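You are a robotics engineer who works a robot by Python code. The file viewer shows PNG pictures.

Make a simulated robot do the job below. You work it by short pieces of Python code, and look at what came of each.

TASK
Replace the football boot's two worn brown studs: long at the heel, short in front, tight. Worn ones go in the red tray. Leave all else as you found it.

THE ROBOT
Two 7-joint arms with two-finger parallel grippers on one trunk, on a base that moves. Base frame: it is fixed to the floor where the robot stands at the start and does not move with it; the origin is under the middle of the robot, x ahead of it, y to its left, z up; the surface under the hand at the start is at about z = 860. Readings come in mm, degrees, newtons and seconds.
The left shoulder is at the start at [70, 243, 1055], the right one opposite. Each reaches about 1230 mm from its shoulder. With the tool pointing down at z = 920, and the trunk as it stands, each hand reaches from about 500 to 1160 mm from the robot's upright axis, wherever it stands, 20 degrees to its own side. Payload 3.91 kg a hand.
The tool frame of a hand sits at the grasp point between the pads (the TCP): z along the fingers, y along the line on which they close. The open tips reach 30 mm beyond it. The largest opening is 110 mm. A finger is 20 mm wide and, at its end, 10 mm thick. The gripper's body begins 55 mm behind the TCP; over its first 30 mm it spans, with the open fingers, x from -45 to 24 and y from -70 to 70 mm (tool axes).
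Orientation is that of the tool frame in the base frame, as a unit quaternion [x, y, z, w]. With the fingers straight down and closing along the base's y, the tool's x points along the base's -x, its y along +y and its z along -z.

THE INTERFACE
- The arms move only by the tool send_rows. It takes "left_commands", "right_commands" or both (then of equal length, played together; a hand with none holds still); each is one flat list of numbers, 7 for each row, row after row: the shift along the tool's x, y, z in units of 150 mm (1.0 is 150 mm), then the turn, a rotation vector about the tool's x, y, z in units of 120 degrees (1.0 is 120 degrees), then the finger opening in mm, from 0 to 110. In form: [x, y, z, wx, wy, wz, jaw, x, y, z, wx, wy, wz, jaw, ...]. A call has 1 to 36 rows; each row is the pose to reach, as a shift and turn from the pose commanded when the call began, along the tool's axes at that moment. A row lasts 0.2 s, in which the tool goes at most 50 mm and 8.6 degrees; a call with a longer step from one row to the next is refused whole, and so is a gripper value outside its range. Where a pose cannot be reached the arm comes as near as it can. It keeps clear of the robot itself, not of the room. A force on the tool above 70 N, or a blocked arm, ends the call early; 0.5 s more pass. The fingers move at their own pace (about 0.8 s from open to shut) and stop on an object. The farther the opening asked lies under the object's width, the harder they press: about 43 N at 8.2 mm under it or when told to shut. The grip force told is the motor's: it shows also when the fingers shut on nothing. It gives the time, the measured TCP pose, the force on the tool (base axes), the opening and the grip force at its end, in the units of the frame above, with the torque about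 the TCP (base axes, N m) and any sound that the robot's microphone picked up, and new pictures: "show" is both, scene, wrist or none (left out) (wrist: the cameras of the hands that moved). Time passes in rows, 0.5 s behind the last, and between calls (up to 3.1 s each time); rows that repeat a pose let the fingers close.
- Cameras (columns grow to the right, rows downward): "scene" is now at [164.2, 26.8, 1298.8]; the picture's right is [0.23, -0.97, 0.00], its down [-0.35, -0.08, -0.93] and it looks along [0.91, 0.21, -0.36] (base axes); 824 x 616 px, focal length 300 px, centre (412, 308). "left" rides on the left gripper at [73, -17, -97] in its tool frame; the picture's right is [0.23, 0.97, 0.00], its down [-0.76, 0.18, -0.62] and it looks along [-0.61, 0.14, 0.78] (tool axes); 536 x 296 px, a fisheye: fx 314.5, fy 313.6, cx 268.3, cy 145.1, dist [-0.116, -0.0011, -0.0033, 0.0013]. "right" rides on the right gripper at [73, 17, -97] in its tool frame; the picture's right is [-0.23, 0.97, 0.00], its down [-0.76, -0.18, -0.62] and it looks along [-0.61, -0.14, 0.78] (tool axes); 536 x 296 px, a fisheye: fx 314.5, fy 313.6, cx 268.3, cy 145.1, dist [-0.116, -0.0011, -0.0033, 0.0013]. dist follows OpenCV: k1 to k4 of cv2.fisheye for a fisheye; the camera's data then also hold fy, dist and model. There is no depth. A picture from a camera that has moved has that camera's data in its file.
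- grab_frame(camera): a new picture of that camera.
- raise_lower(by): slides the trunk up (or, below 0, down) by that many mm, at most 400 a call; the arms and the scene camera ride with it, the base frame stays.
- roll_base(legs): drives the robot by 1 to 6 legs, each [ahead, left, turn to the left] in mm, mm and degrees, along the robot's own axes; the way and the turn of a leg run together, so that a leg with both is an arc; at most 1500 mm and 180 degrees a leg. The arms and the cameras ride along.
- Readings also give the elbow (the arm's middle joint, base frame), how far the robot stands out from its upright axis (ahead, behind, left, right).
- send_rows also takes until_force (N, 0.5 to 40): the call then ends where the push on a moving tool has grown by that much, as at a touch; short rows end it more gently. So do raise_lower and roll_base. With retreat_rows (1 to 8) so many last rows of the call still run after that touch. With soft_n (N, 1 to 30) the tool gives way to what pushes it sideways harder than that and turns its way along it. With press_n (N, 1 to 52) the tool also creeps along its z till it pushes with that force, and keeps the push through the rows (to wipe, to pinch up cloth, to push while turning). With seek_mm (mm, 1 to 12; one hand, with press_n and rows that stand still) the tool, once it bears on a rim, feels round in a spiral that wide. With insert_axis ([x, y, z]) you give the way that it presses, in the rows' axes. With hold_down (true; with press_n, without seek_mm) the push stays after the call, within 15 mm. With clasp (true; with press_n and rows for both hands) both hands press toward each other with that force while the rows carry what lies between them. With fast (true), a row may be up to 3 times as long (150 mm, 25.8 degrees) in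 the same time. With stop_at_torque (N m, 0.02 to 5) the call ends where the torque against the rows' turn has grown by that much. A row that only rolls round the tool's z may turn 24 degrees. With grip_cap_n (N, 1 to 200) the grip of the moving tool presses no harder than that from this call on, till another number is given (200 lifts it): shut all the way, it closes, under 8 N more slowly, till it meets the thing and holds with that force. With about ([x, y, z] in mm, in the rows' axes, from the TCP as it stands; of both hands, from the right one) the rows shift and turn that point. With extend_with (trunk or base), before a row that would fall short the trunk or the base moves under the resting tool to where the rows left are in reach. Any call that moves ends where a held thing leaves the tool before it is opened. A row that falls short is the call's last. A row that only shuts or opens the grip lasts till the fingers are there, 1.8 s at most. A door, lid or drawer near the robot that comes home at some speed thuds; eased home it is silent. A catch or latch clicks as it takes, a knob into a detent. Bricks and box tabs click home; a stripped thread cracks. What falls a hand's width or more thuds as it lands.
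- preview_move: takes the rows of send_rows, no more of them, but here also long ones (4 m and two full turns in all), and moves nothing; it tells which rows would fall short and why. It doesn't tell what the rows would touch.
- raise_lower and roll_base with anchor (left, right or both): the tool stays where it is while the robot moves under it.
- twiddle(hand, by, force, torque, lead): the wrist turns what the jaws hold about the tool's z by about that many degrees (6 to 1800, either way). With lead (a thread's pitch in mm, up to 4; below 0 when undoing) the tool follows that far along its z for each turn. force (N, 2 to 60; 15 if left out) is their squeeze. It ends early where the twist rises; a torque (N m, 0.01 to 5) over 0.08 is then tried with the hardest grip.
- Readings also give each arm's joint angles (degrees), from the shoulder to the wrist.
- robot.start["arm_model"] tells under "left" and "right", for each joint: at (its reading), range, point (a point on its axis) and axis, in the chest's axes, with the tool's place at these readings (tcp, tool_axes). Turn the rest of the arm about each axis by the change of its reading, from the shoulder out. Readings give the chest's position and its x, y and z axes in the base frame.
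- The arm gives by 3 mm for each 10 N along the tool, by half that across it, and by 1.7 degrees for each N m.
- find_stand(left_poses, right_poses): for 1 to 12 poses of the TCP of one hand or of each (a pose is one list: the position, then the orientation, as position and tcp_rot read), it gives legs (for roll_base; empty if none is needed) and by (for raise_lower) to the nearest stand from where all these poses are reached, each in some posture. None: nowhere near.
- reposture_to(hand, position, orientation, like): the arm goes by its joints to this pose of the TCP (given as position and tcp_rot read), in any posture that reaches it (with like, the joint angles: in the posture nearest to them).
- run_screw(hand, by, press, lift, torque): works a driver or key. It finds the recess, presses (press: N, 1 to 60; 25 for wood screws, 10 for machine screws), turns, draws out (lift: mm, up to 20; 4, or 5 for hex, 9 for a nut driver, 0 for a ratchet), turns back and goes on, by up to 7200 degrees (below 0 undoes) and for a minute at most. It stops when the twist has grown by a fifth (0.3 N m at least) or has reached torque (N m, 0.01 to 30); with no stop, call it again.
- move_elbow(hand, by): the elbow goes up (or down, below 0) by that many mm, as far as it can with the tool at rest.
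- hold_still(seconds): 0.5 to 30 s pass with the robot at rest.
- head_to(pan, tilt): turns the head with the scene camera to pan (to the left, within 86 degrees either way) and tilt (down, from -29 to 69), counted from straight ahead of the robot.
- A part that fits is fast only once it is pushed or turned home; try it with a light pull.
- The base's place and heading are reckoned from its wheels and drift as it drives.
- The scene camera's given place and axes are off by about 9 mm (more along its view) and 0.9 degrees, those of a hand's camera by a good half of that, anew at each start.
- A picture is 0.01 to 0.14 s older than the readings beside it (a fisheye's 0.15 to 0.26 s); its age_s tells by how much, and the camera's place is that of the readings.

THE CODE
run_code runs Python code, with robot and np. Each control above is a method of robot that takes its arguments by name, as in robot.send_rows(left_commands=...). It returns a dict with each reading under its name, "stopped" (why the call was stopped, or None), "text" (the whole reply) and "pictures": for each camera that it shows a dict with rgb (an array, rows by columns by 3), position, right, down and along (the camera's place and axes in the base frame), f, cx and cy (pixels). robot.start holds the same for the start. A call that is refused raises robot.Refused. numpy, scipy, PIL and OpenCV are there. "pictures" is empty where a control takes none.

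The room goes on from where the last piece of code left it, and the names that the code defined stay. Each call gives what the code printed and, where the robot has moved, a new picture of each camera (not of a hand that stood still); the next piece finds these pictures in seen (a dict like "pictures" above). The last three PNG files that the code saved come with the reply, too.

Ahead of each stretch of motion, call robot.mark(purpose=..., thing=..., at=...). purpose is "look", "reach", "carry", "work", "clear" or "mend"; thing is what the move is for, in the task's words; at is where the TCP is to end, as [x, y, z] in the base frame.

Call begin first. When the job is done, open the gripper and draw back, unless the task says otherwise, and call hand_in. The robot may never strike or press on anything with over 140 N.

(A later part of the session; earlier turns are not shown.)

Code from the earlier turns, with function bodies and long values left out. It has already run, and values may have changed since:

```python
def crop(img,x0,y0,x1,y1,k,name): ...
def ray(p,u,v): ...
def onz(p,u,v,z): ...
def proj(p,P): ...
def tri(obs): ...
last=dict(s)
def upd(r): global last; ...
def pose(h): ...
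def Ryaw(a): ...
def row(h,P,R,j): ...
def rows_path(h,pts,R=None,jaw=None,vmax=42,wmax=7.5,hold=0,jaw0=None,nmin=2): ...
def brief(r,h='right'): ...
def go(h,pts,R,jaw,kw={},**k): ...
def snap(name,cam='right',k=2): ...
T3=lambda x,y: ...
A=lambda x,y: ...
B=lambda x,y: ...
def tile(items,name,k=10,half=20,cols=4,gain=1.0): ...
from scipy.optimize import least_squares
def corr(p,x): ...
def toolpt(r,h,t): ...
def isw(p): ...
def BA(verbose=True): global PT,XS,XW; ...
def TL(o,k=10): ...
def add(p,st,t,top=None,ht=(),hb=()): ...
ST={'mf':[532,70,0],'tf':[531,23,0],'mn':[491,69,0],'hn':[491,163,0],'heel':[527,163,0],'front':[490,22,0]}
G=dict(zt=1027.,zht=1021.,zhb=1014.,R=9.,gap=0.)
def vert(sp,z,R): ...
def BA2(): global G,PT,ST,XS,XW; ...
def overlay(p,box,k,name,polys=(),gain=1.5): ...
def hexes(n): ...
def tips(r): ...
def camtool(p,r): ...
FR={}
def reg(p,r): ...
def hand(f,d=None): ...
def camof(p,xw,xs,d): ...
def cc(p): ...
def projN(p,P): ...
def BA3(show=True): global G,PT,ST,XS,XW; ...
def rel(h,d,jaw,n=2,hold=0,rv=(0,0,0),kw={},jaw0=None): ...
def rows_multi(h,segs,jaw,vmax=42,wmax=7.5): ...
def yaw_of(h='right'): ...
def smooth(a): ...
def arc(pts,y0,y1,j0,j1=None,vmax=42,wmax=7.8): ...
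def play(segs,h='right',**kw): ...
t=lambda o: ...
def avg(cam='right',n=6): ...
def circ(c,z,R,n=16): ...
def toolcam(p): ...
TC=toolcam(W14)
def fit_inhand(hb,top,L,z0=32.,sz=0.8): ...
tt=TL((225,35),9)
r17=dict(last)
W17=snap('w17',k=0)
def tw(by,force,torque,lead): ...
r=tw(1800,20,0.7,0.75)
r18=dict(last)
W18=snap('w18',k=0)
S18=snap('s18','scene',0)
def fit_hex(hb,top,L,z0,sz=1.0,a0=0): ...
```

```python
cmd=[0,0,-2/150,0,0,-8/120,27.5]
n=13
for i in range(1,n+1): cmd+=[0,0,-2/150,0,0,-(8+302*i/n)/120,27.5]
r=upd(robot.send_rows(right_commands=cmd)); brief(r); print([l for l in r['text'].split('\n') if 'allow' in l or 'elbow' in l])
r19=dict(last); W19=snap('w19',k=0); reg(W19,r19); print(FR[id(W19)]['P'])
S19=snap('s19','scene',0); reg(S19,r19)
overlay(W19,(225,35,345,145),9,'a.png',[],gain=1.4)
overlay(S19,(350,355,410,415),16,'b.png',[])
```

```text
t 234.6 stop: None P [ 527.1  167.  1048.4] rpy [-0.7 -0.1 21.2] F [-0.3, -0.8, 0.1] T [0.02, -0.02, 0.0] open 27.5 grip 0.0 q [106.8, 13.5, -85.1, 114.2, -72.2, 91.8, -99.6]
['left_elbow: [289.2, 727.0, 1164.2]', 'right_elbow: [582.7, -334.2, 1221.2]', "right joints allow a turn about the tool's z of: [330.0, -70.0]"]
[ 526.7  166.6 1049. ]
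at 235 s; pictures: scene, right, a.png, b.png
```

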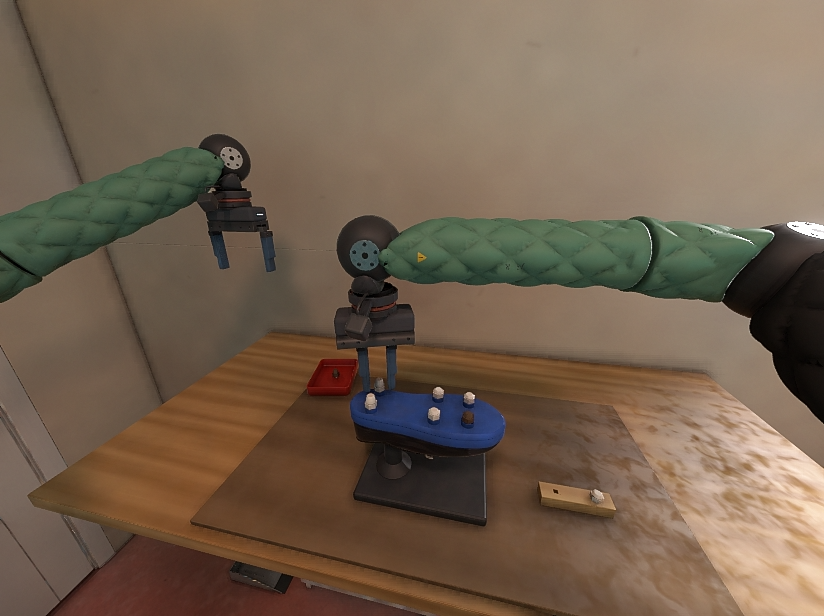

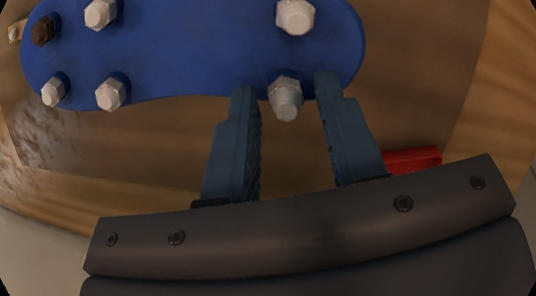

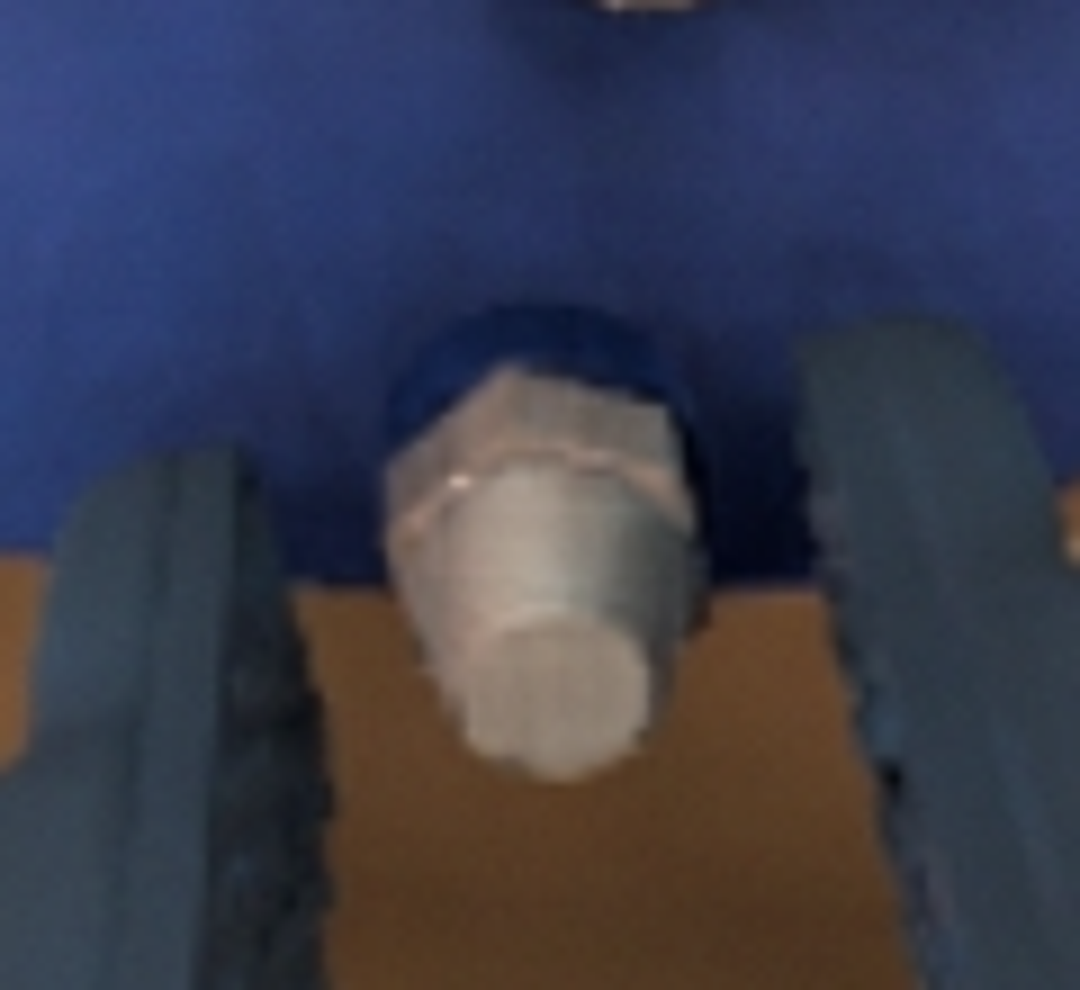

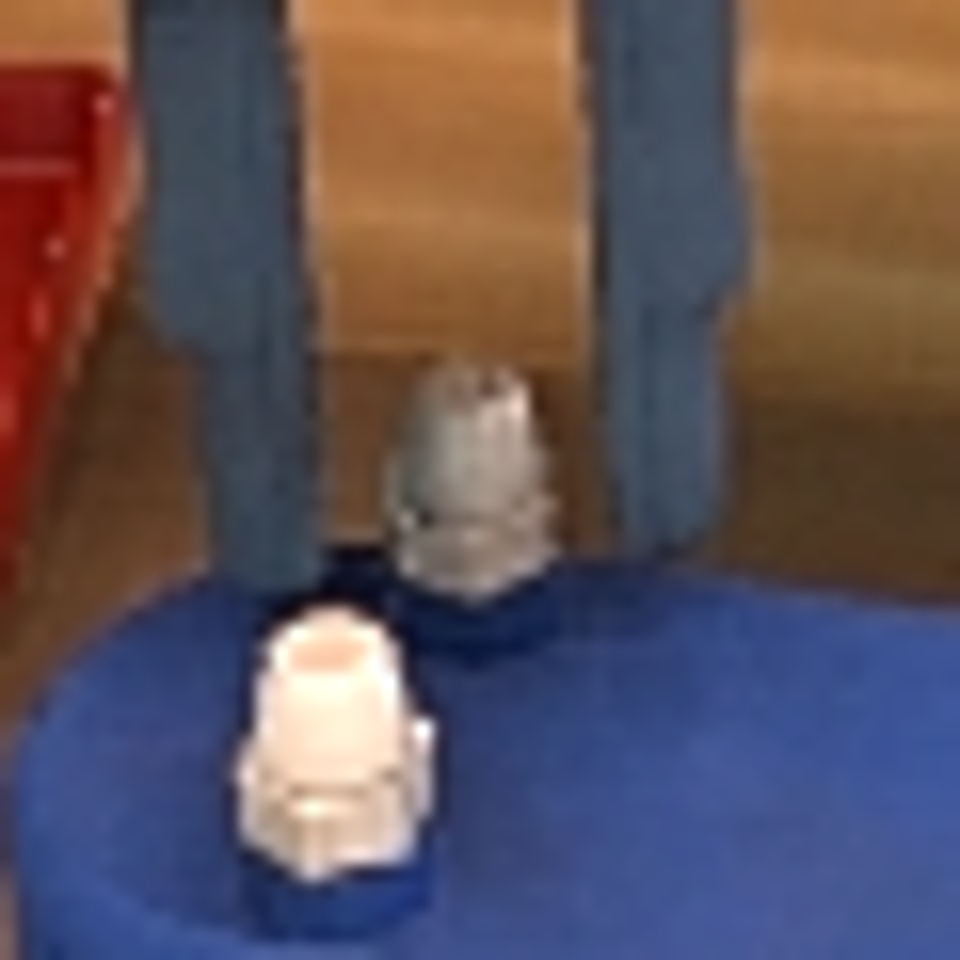

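```python
r=tw(720,20,0.7,0.75)
r20=dict(last); W20=snap('w20',k=0); reg(W20,r20); print(FR[id(W20)]['P'])
S20=snap('s20','scene',0); reg(S20,r20)
overlay(W20,(225,35,345,145),9,'a.png',[],gain=1.4)
overlay(S20,(350,355,410,415),16,'b.png',[])
```

```text
t 253.4 stop: the twist at the wrist rose to the torque asked for P [ 527.   166.4 1047.7] rpy [-0.2  0.8 79.5] F [0.3, 0.3, 0.5] T [0.01, 0.01, -0.01] open 26.9 grip 0.0 q [152.7, -1.2, -128.4, 113.9, -27.6, 51.1, 167.2]
['time_s: 253.4', 'right_mean force: [-0.06, 0.06, 0.36]', 'right_elbow: [339.7, -202.7, 1535.6]', 'fingers rolled: 270.0', 'strokes: 3', 'stopped: the twist at the wrist rose to the torque asked for']
[ 527.1  167.6 1048.8]
at 253 s; pictures: scene, right, a.png, b.png
```

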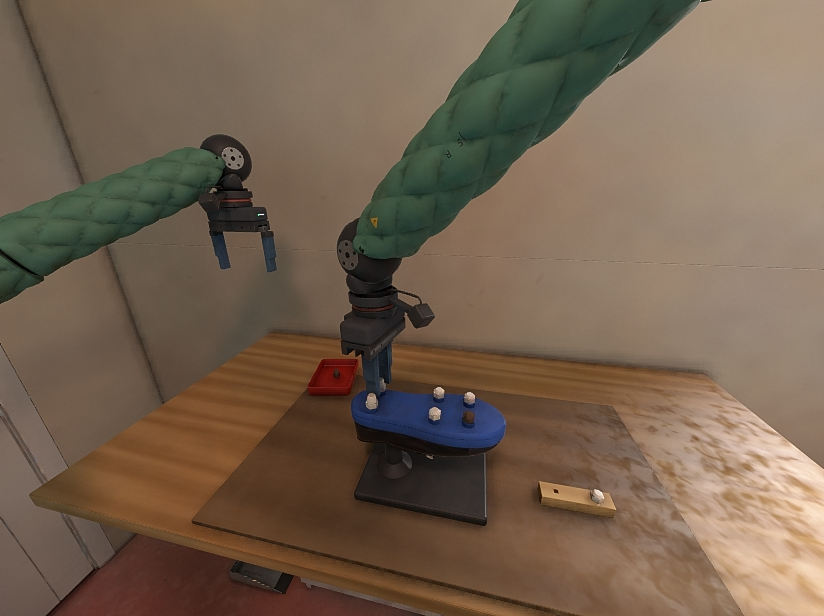

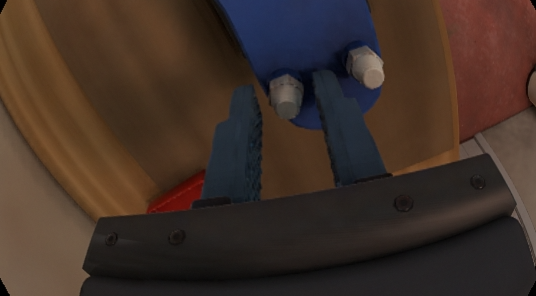

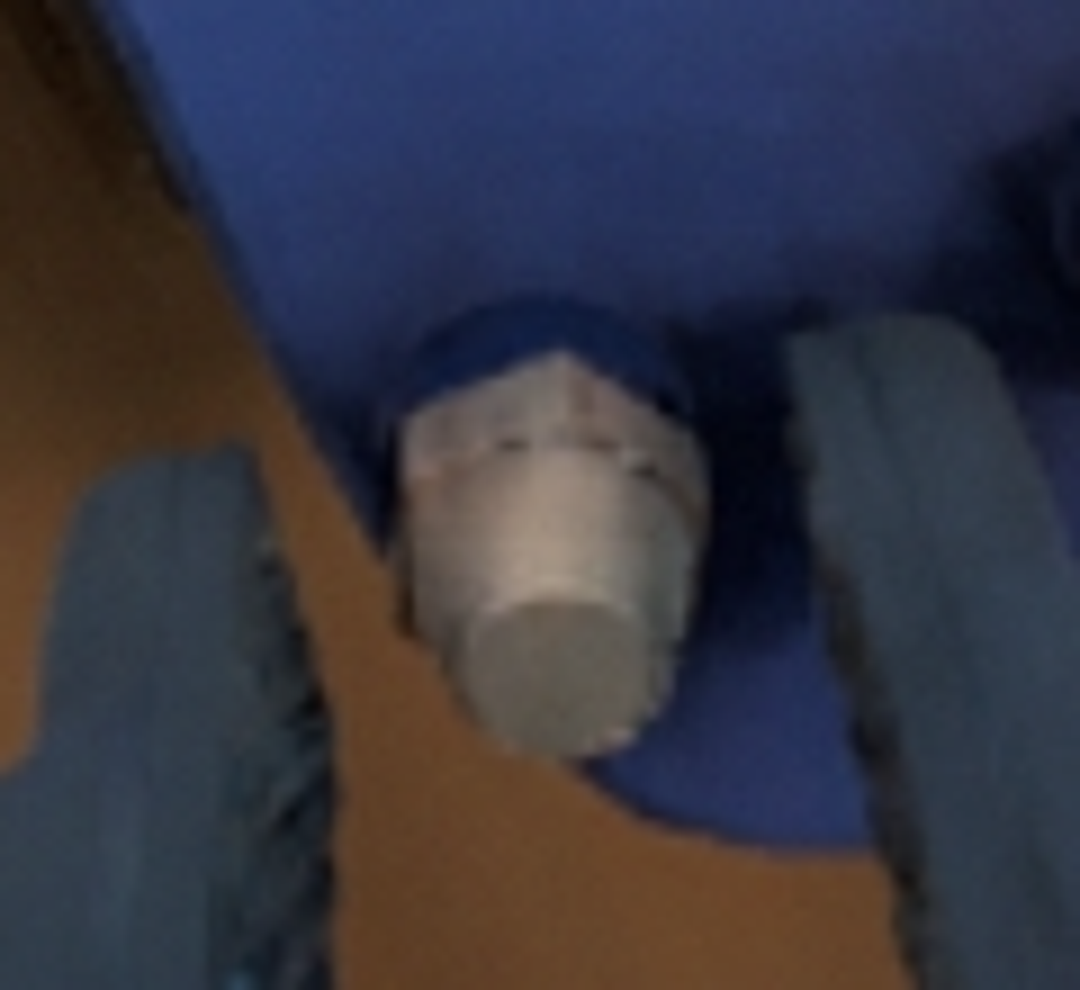

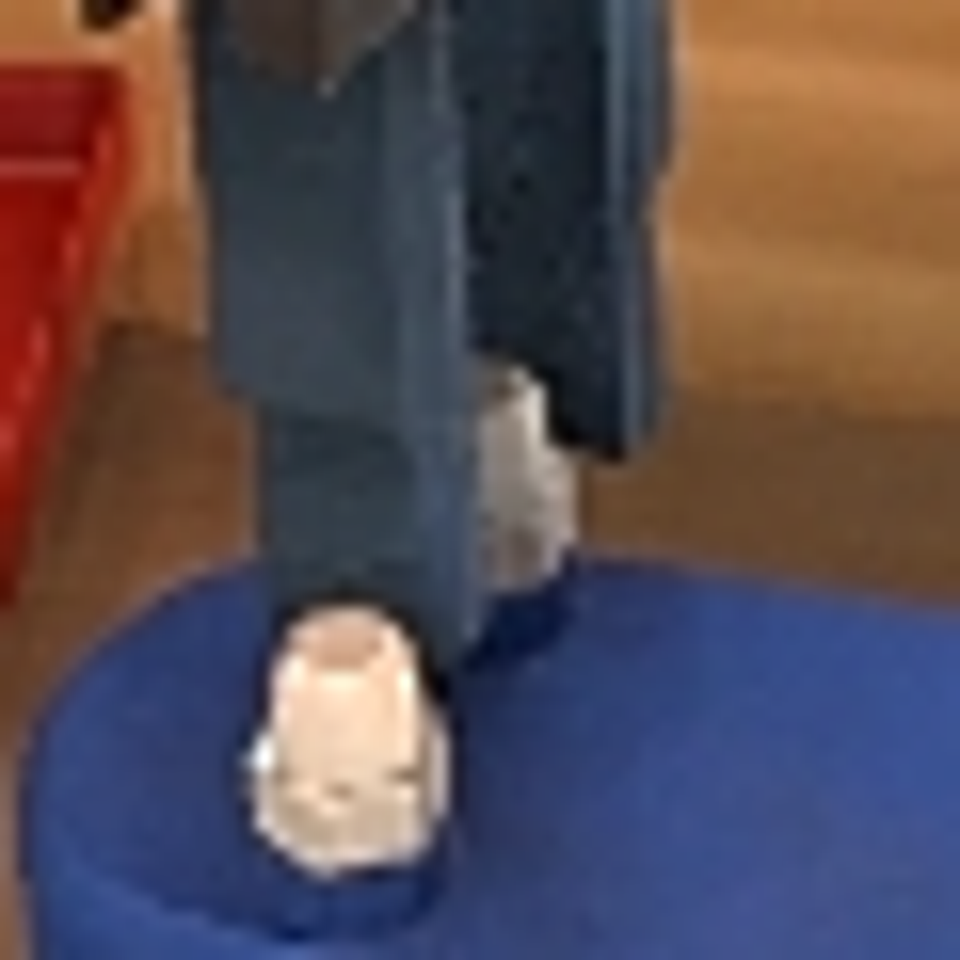

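```python
P,R=pose('right'); y=yaw_of()-360
robot.mark(purpose='clear',thing='long new stud at the heel',at=[527,166,1078])
play([(P+[0,0,8],R,28),(P+[0,0,20],R,28),(P+[0,0,30],R,28)],show='none') if False else None
segs=[(P+[0,0,8],R,28),(P+[0,0,20],R,28)]+arc([P+[0,0,20],P+[-2,-10,36],(498,60,1084),(489,23.7,1068)],y,-178.5,28,vmax=30)
print(len(segs),robot.preview_move(right_commands=rows_multi('right',segs,None))['text'])
robot.mark(purpose='reach',thing='worn brown front stud',at=[488.9,23.5,1048])
r=play(segs)
r21=dict(last); W21=snap('w21',k=3); reg(W21,r21); print(FR[id(W21)]['P'])
S21=snap('s21','scene',0); reg(S21,r21)
overlay(W21,(225,35,345,145),9,'a.png',hexes('front'),gain=1.8)
overlay(S21,(345,355,505,435),8,'b.png',[])
```

```text
19 every row is in reach
t 257.6 stop: None P [ 490.    23.4 1069.6] rpy [  -0.2   -0.1 -178.3] F [0.8, 0.4, 0.1] T [-0.02, -0.02, 0.02] open 28.1 grip 0.0 q [138.0, 26.0, -112.2, 127.8, -53.5, 68.0, 84.2]
elbow [417.0, -450.5, 1425.4] []
[ 490.3   24.4 1069.6]
at 258 s; pictures: scene, right, w21.png, a.png, b.png
```

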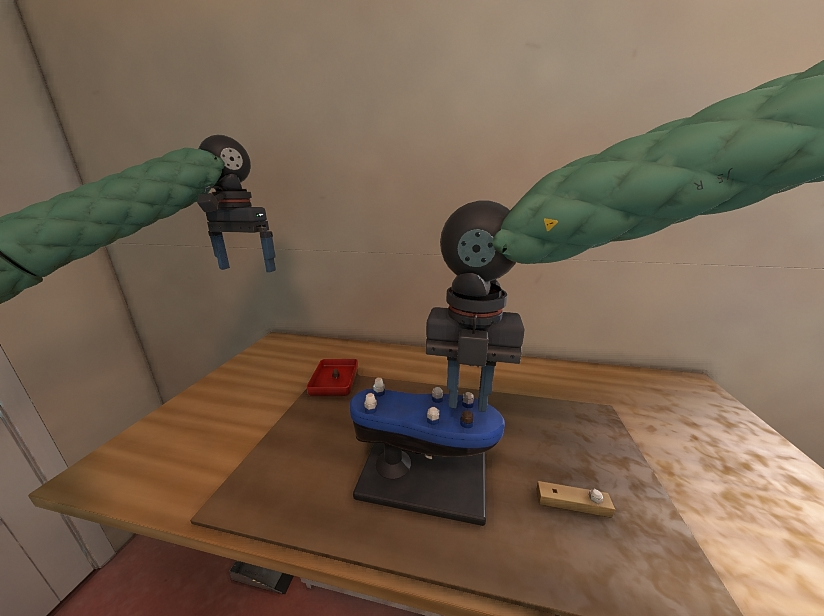

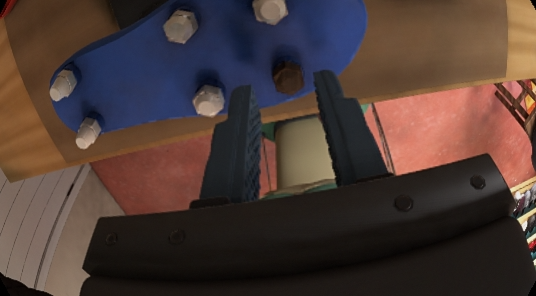

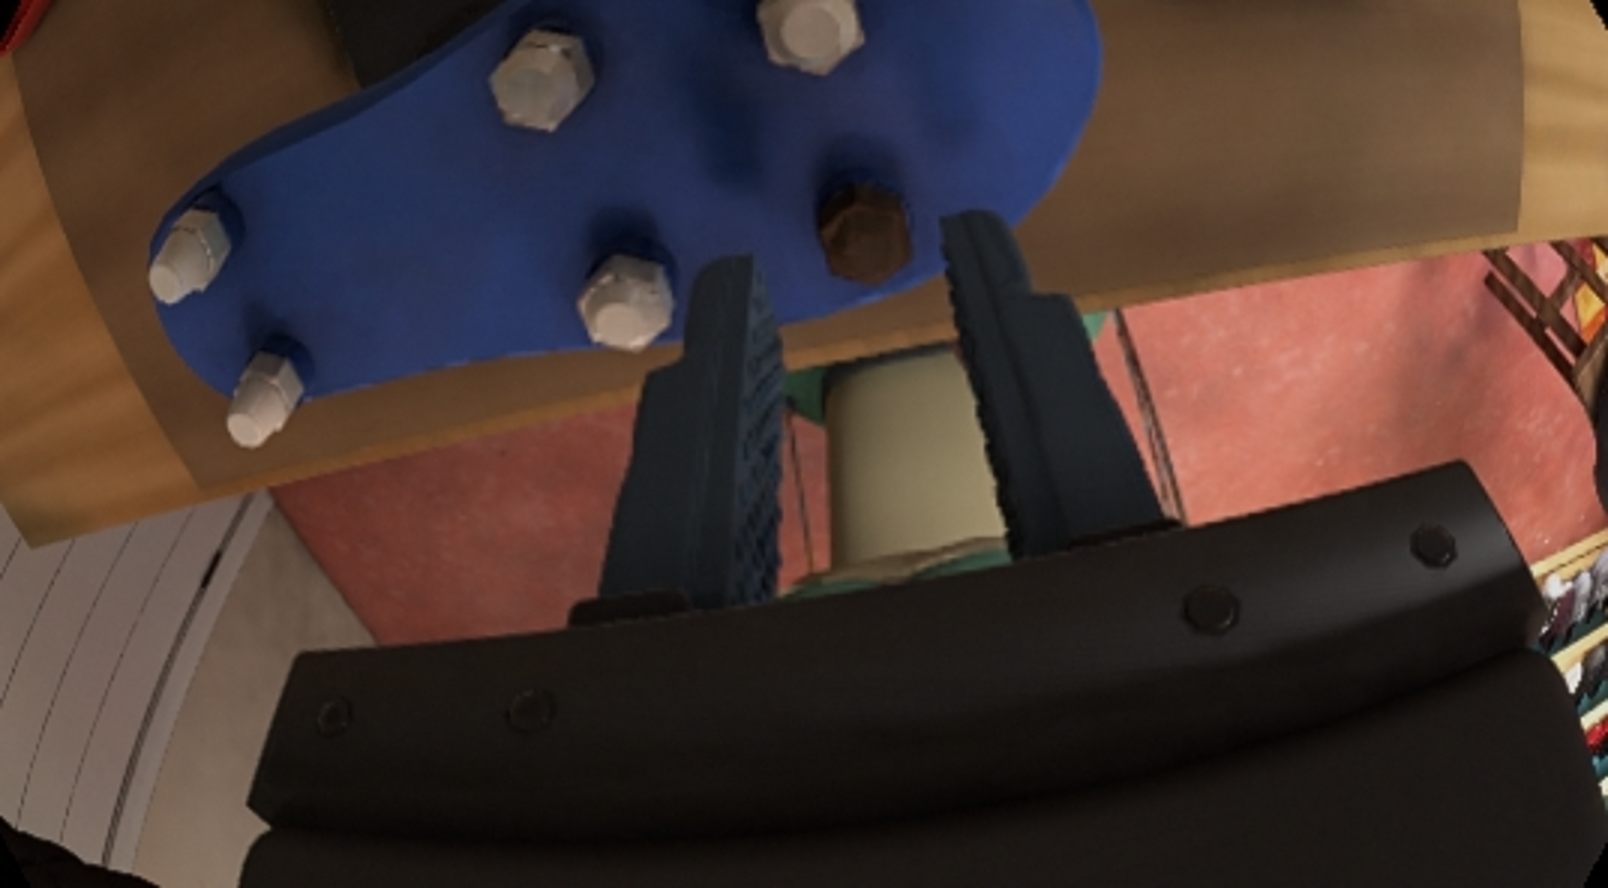

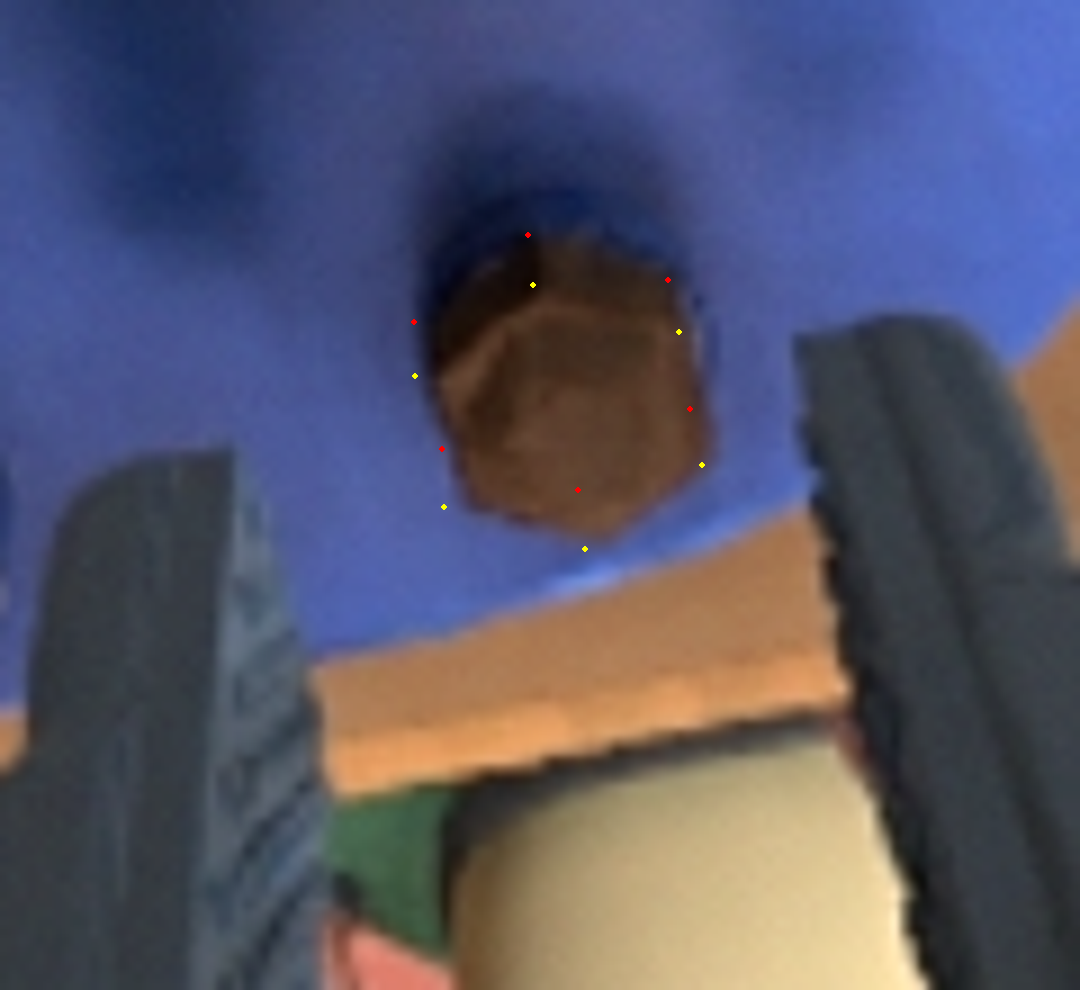

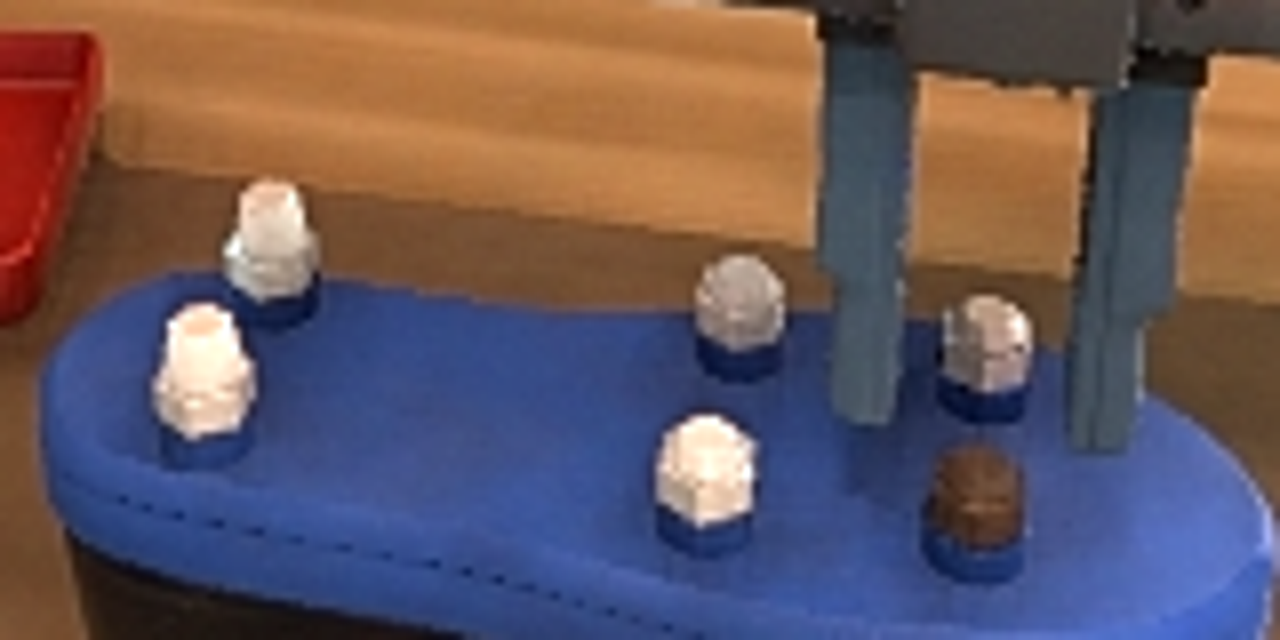

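```python
P,R=pose('right')
d=np.array([-1.2,-1.8,0])
segs=[(P+d*0.6+[0,0,-4],R,27),(P+d+[0,0,-9],R,27),(P+d+[0,0,-14],R,27),(P+d+[0,0,-18],R,27),(P+d+[0,0,-21.5],R,27)]
r=play(segs,until_force=5)
r22=dict(last); W22=snap('w22',k=0); reg(W22,r22); print(FR[id(W22)]['P'])
S22=snap('s22','scene',0); reg(S22,r22)
overlay(W22,(225,35,345,145),9,'a.png',hexes('front'),gain=2.0)
overlay(S22,(438,385,498,445),16,'b.png',[])
```

```text
t 258.9 stop: None P [ 489.8   20.7 1047.5] rpy [   0.1   -0.1 -178.3] F [0.4, -0.8, 0.4] T [-0.02, -0.02, 0.0] open 26.9 grip 0.0 q [137.5, 25.5, -113.9, 128.9, -55.0, 65.9, 84.9]
elbow [419.5, -444.8, 1426.2] []
[ 489.4   21.9 1048.4]
at 259 s; pictures: scene, right, a.png, b.png
```

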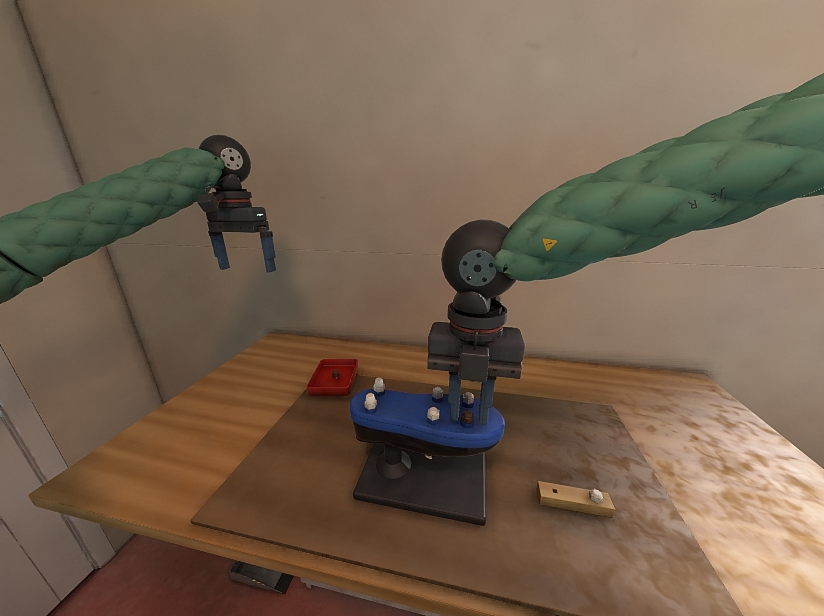

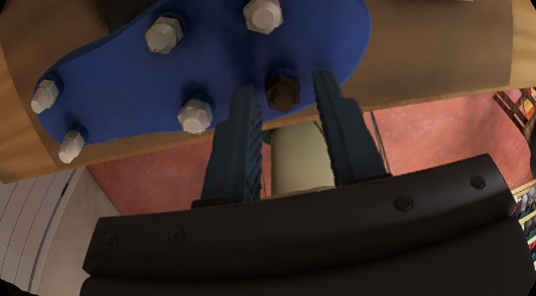

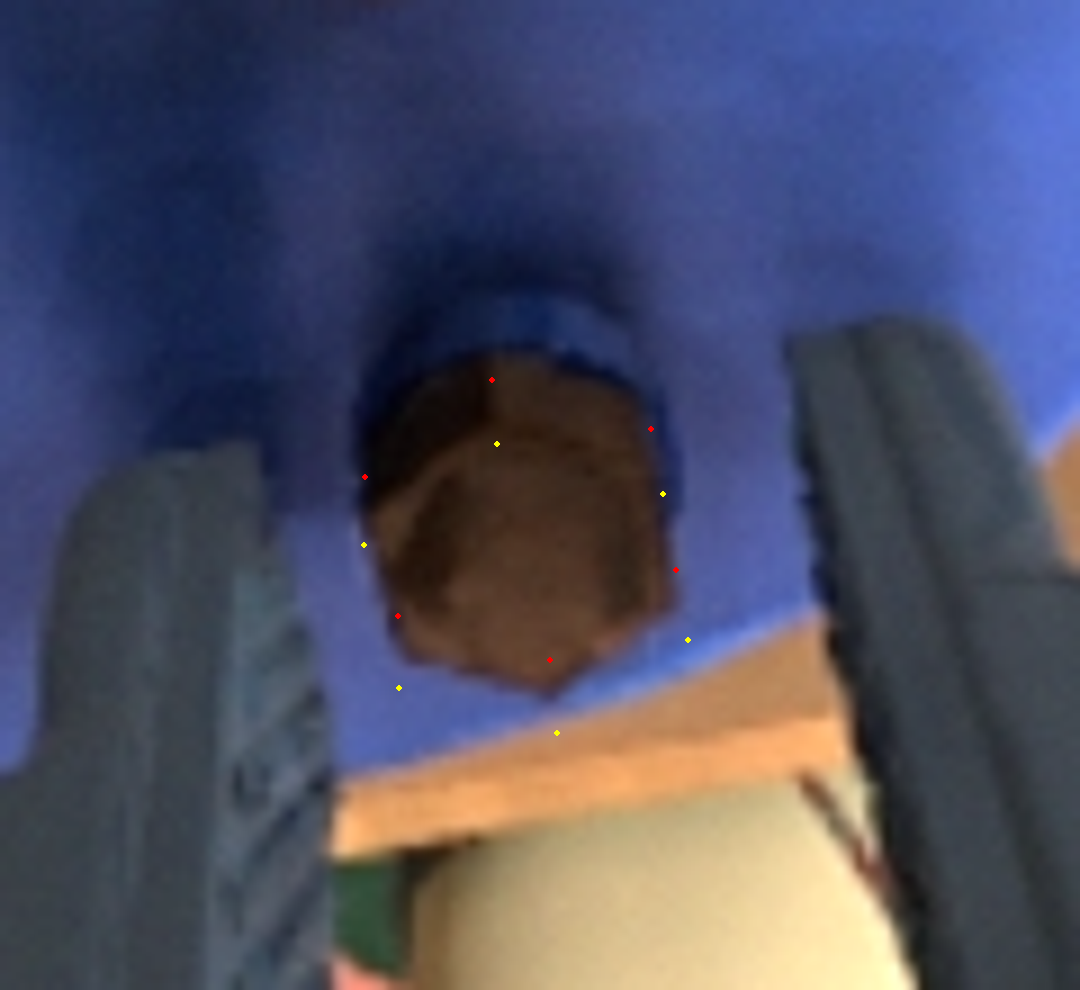

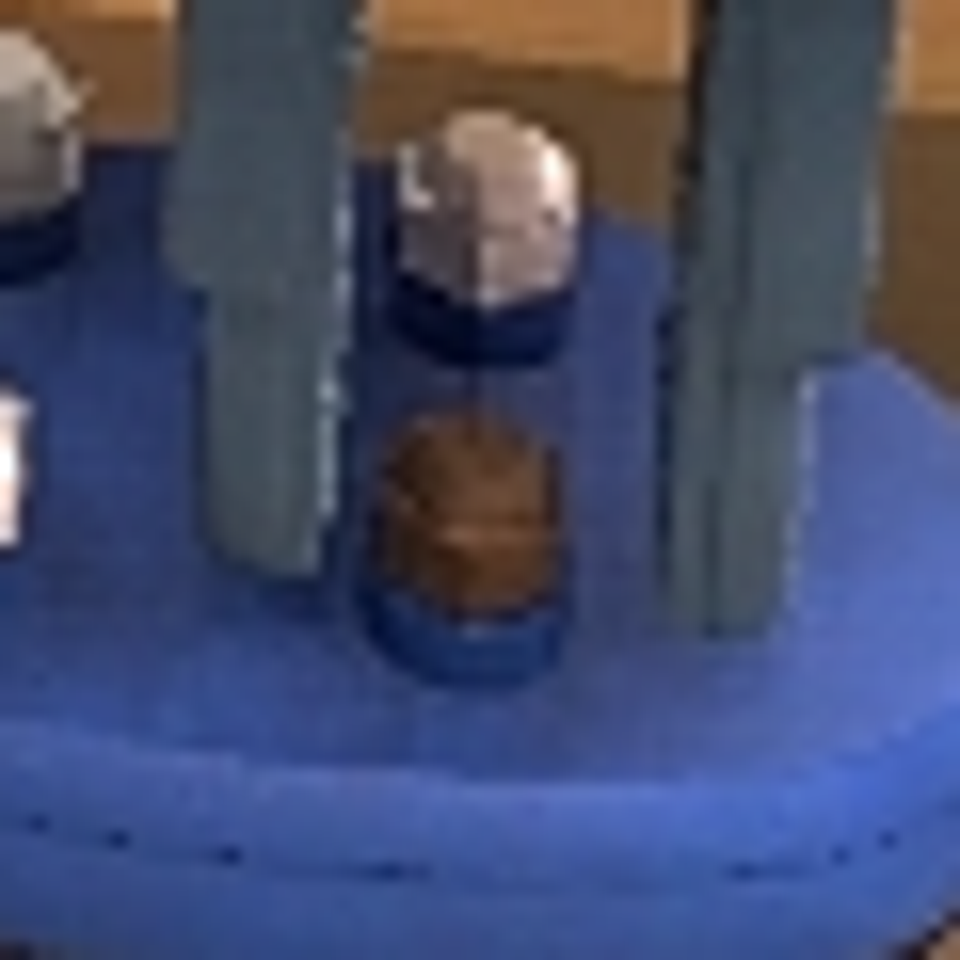

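```python
W22b=snap('w22b',k=0); reg(W22b,r22); print(FR[id(W22b)]['P'],W22b['age_s'])
overlay(W22b,(225,35,345,145),9,'a.png',[],gain=2.0)
x=fit_hex([tt(492,352),tt(640,392),tt(362,450)],None,19.3,33.2)
```

```text
[ 489.4   21.9 1048.4] 0.228
hex (tool frame) [0.93, -1.38, 33.57, -0.07] cost 2.14
at 259 s; pictures: a.png
```

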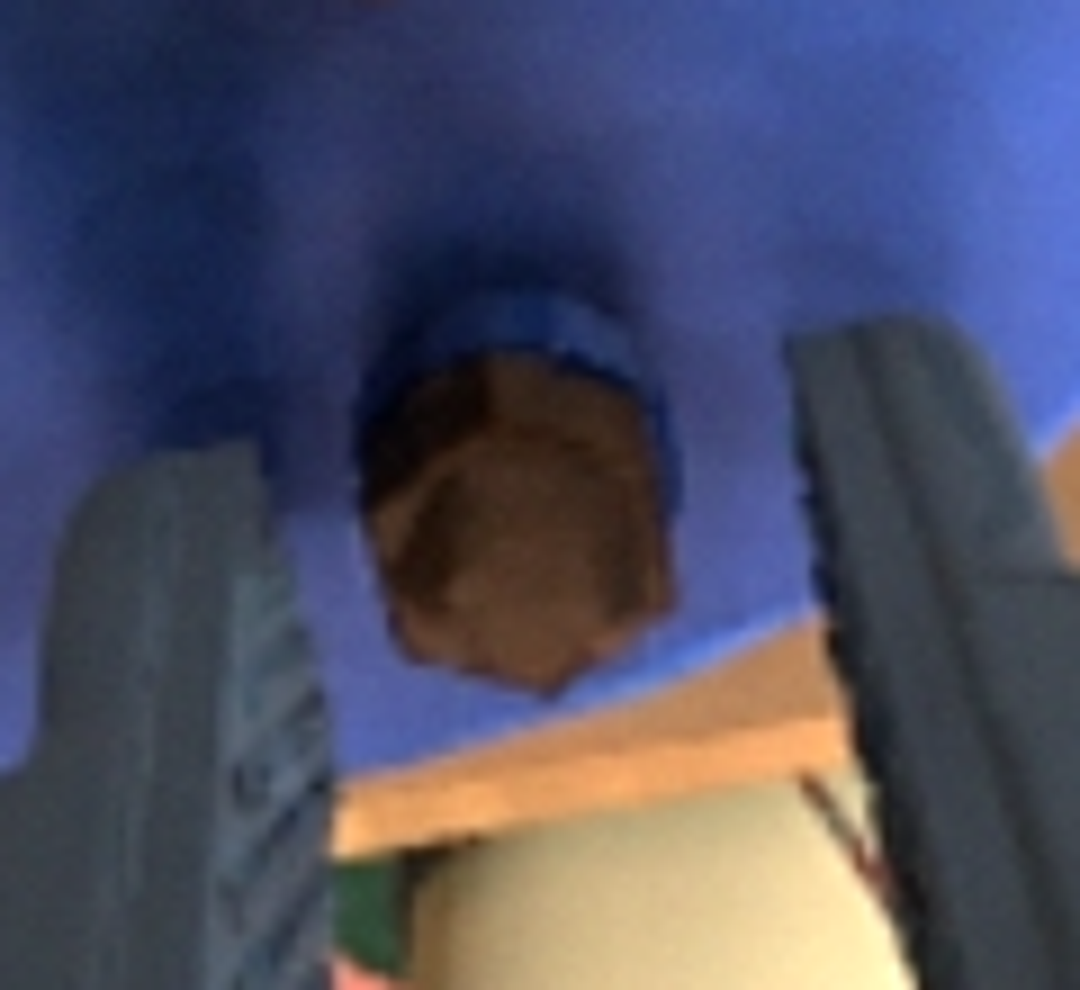

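```python
r=rel('right',(0.9,1.3,-1.0),8,n=2,hold=3,jaw0=27); print(r.get('right_mean force'))
r23=dict(last); W23=snap('w23',k=0); reg(W23,r23); print(FR[id(W23)]['P'])
overlay(W23,(225,35,345,145),9,'a.png',[],gain=2.0)
if 15<last['right_opening']<17 and np.linalg.norm(last['right_contact_force'])<8:
    robot.mark(purpose='work',thing='worn brown front stud',at=[490,23,1053])
    r=tw(-1800,25,0.7,-0.8)
    r24=dict(last); W24=snap('w24',k=0); reg(W24,r24); print(FR[id(W24)]['P'])
    overlay(W24,(225,35,345,145),9,'b.png',[],gain=2.0)
```

```text
t 260.4 stop: None P [ 489.1   23.1 1047. ] rpy [   0.1   -0.  -178.3] F [-0.6, 1.8, 0.9] T [0.01, 0.04, 0.0] open 16.4 grip 35.7 q [137.4, 25.3, -113.9, 128.9, -55.2, 65.8, 85.0]
[-1.34, 2.0, 0.62]
[ 489.4   23.3 1047.2]
t 331.0 stop: None P [ 489.8   22.5 1050.3] rpy [ 0.4  0.3 72.2] F [-0.6, 0.7, 0.4] T [0.0, 0.01, -0.02] open 27.6 grip 0.0 q [83.4, 22.4, -60.1, 128.8, -77.2, 115.1, -144.7]
['time_s: 331.0', 'right_mean force: [0.16, 0.41, 0.29]', 'right_elbow: [579.4, -420.6, 1025.2]', 'fingers rolled: -1150.0', 'strokes: 7']
[ 489.1   22.7 1050.9]
at 331 s; pictures: scene, right, a.png, b.png
```

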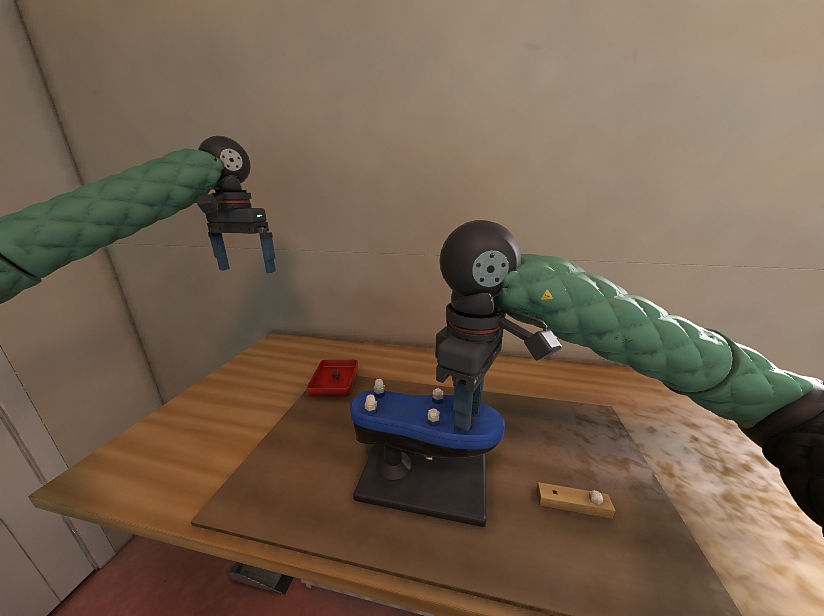

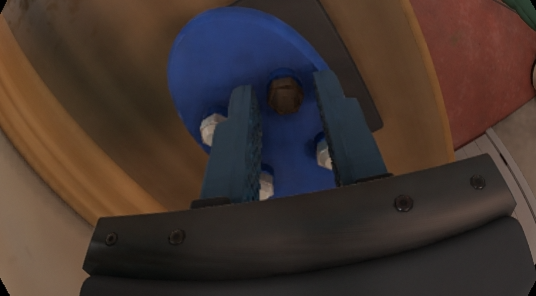

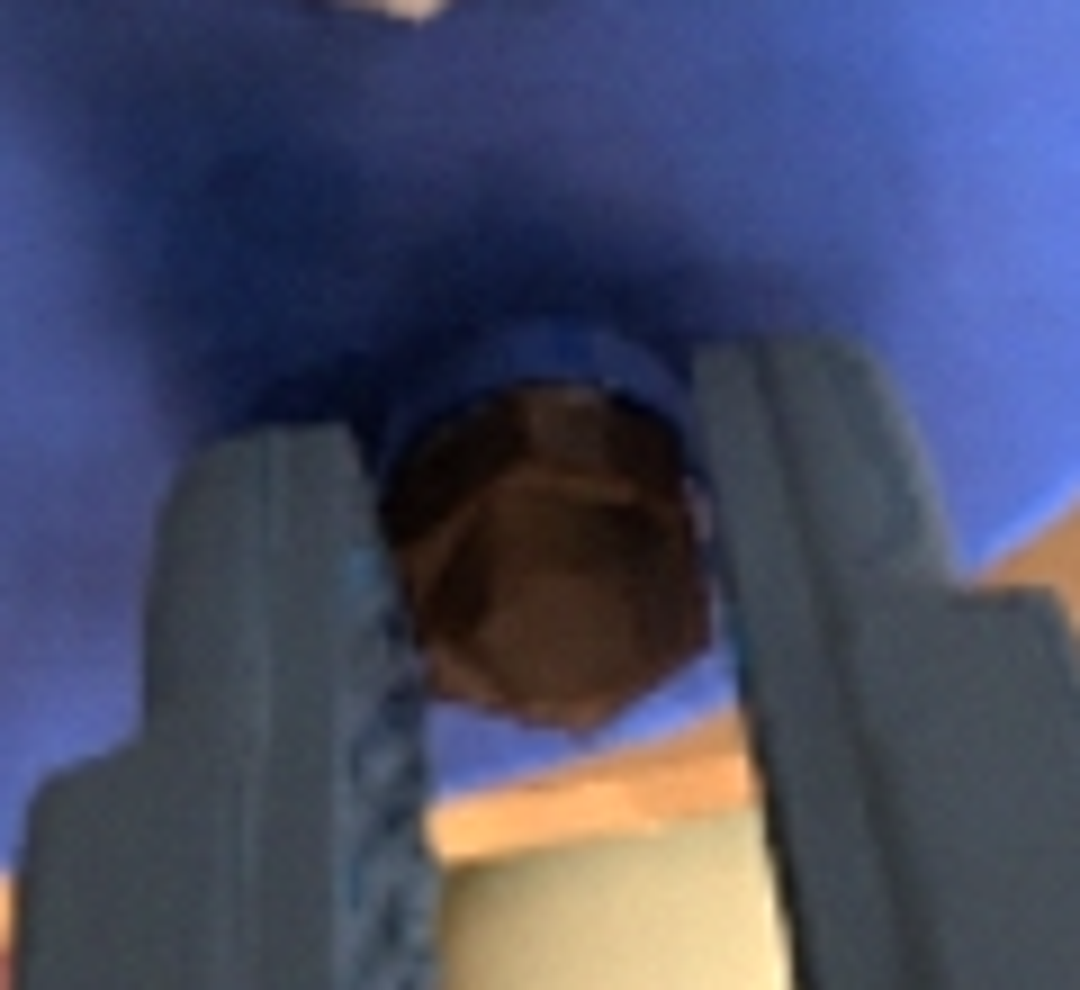

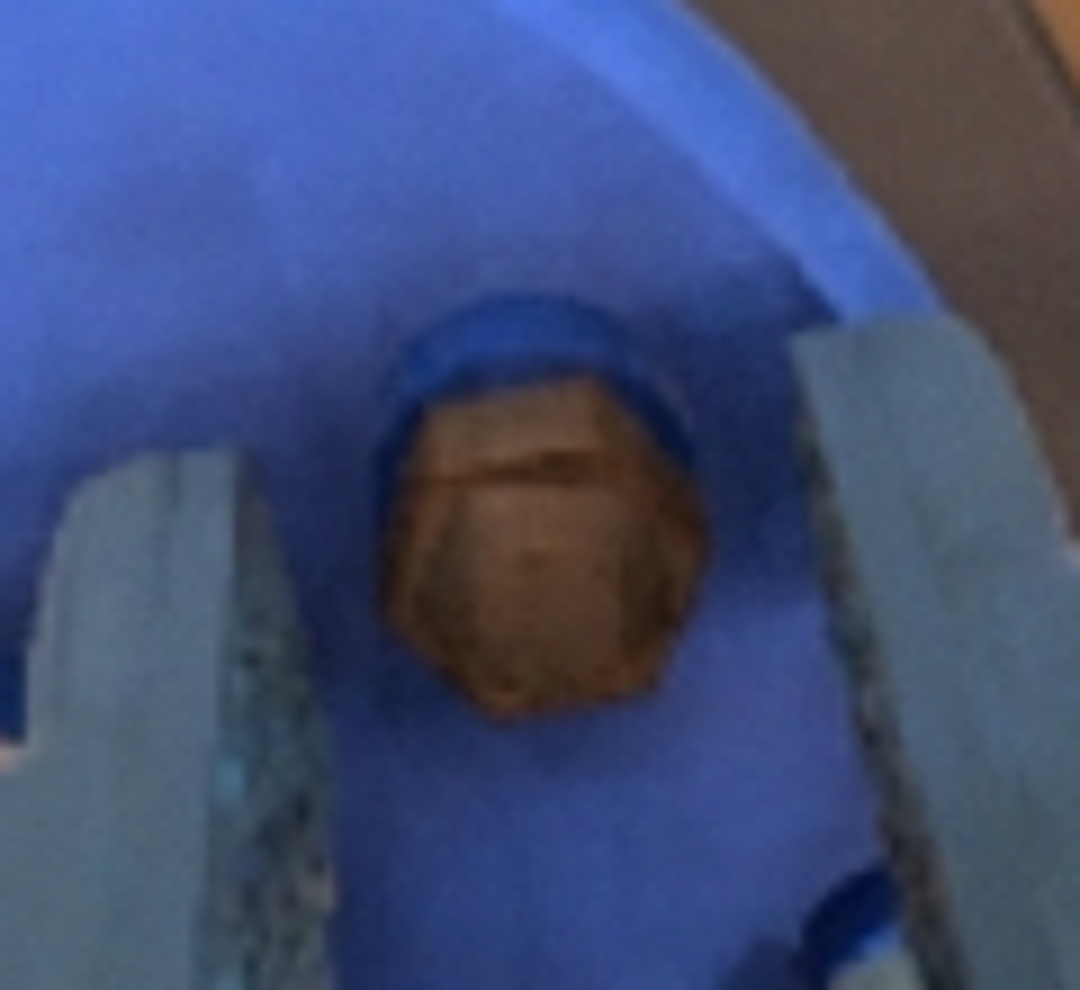

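```python
r=tw(-1080,20,0.7,-0.8)
r25=dict(last); W25=snap('w25',k=0); reg(W25,r25); print(FR[id(W25)]['P'])
overlay(W25,(225,35,345,145),9,'b.png',[],gain=2.0)
```

```text
t 396.4 stop: None P [ 490.5   21.3 1053.7] rpy [ 0.3  0.8 72.8] F [-0.4, 0.1, -0.2] T [-0.01, -0.01, 0.01] open 24.8 grip 0.0 q [83.6, 22.3, -59.9, 128.5, -76.6, 115.6, -145.3]
['time_s: 396.4', 'right_mean force: [0.09, 0.2, -0.02]', 'right_elbow: [579.5, -417.1, 1030.0]', 'fingers rolled: -900.0', 'strokes: 6']
[ 490.5   21.5 1054.1]
at 396 s; pictures: scene, right, b.png
```

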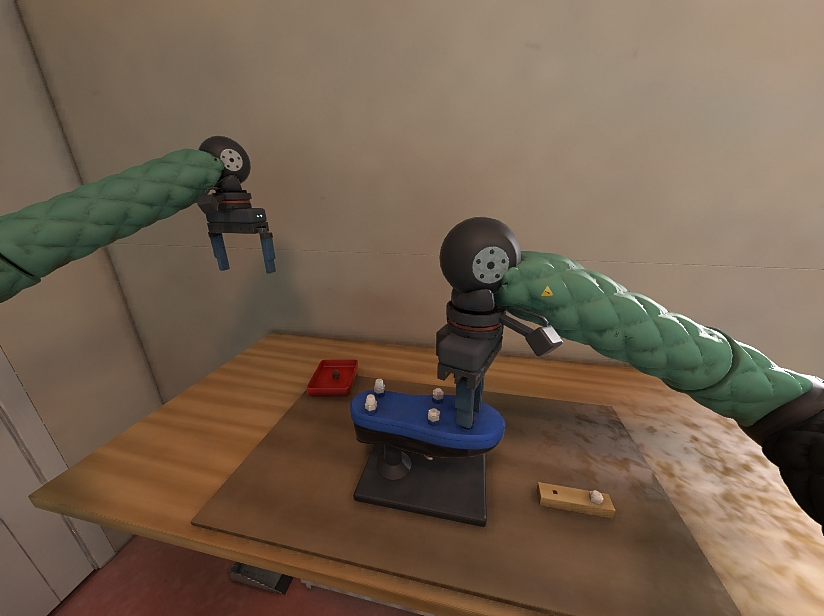

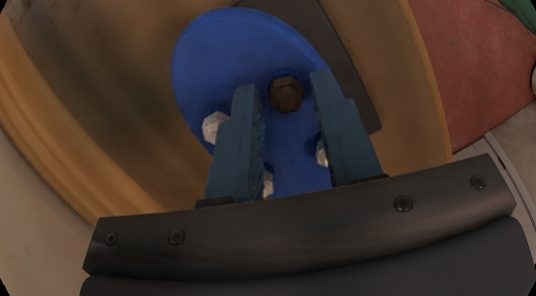

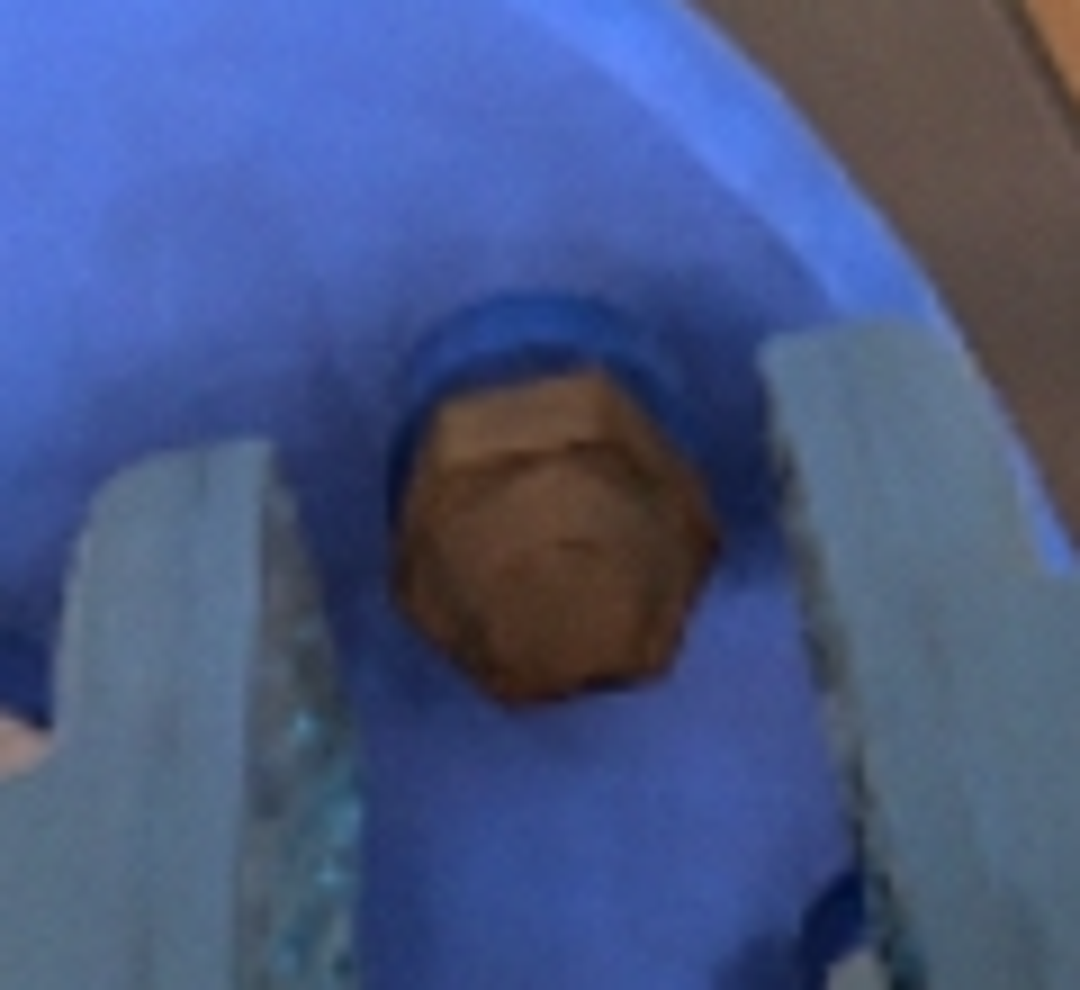

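```python
W25a=avg(); 
tile([(W23,(286,92)),(W24,(286,92)),(W25a,(286,92)),(W22b,(286,92))],'a.png',k=13,half=28,cols=2,gain=2.2)
S25=avg('scene'); crop(np.clip(S25['rgb']*1.4,0,255),430,375,510,445,14,'b.png')
```

```text
tile origin 258 64
tile origin 258 64
tile origin 258 64
tile origin 258 64
at 396 s; pictures: a.png, b.png
```

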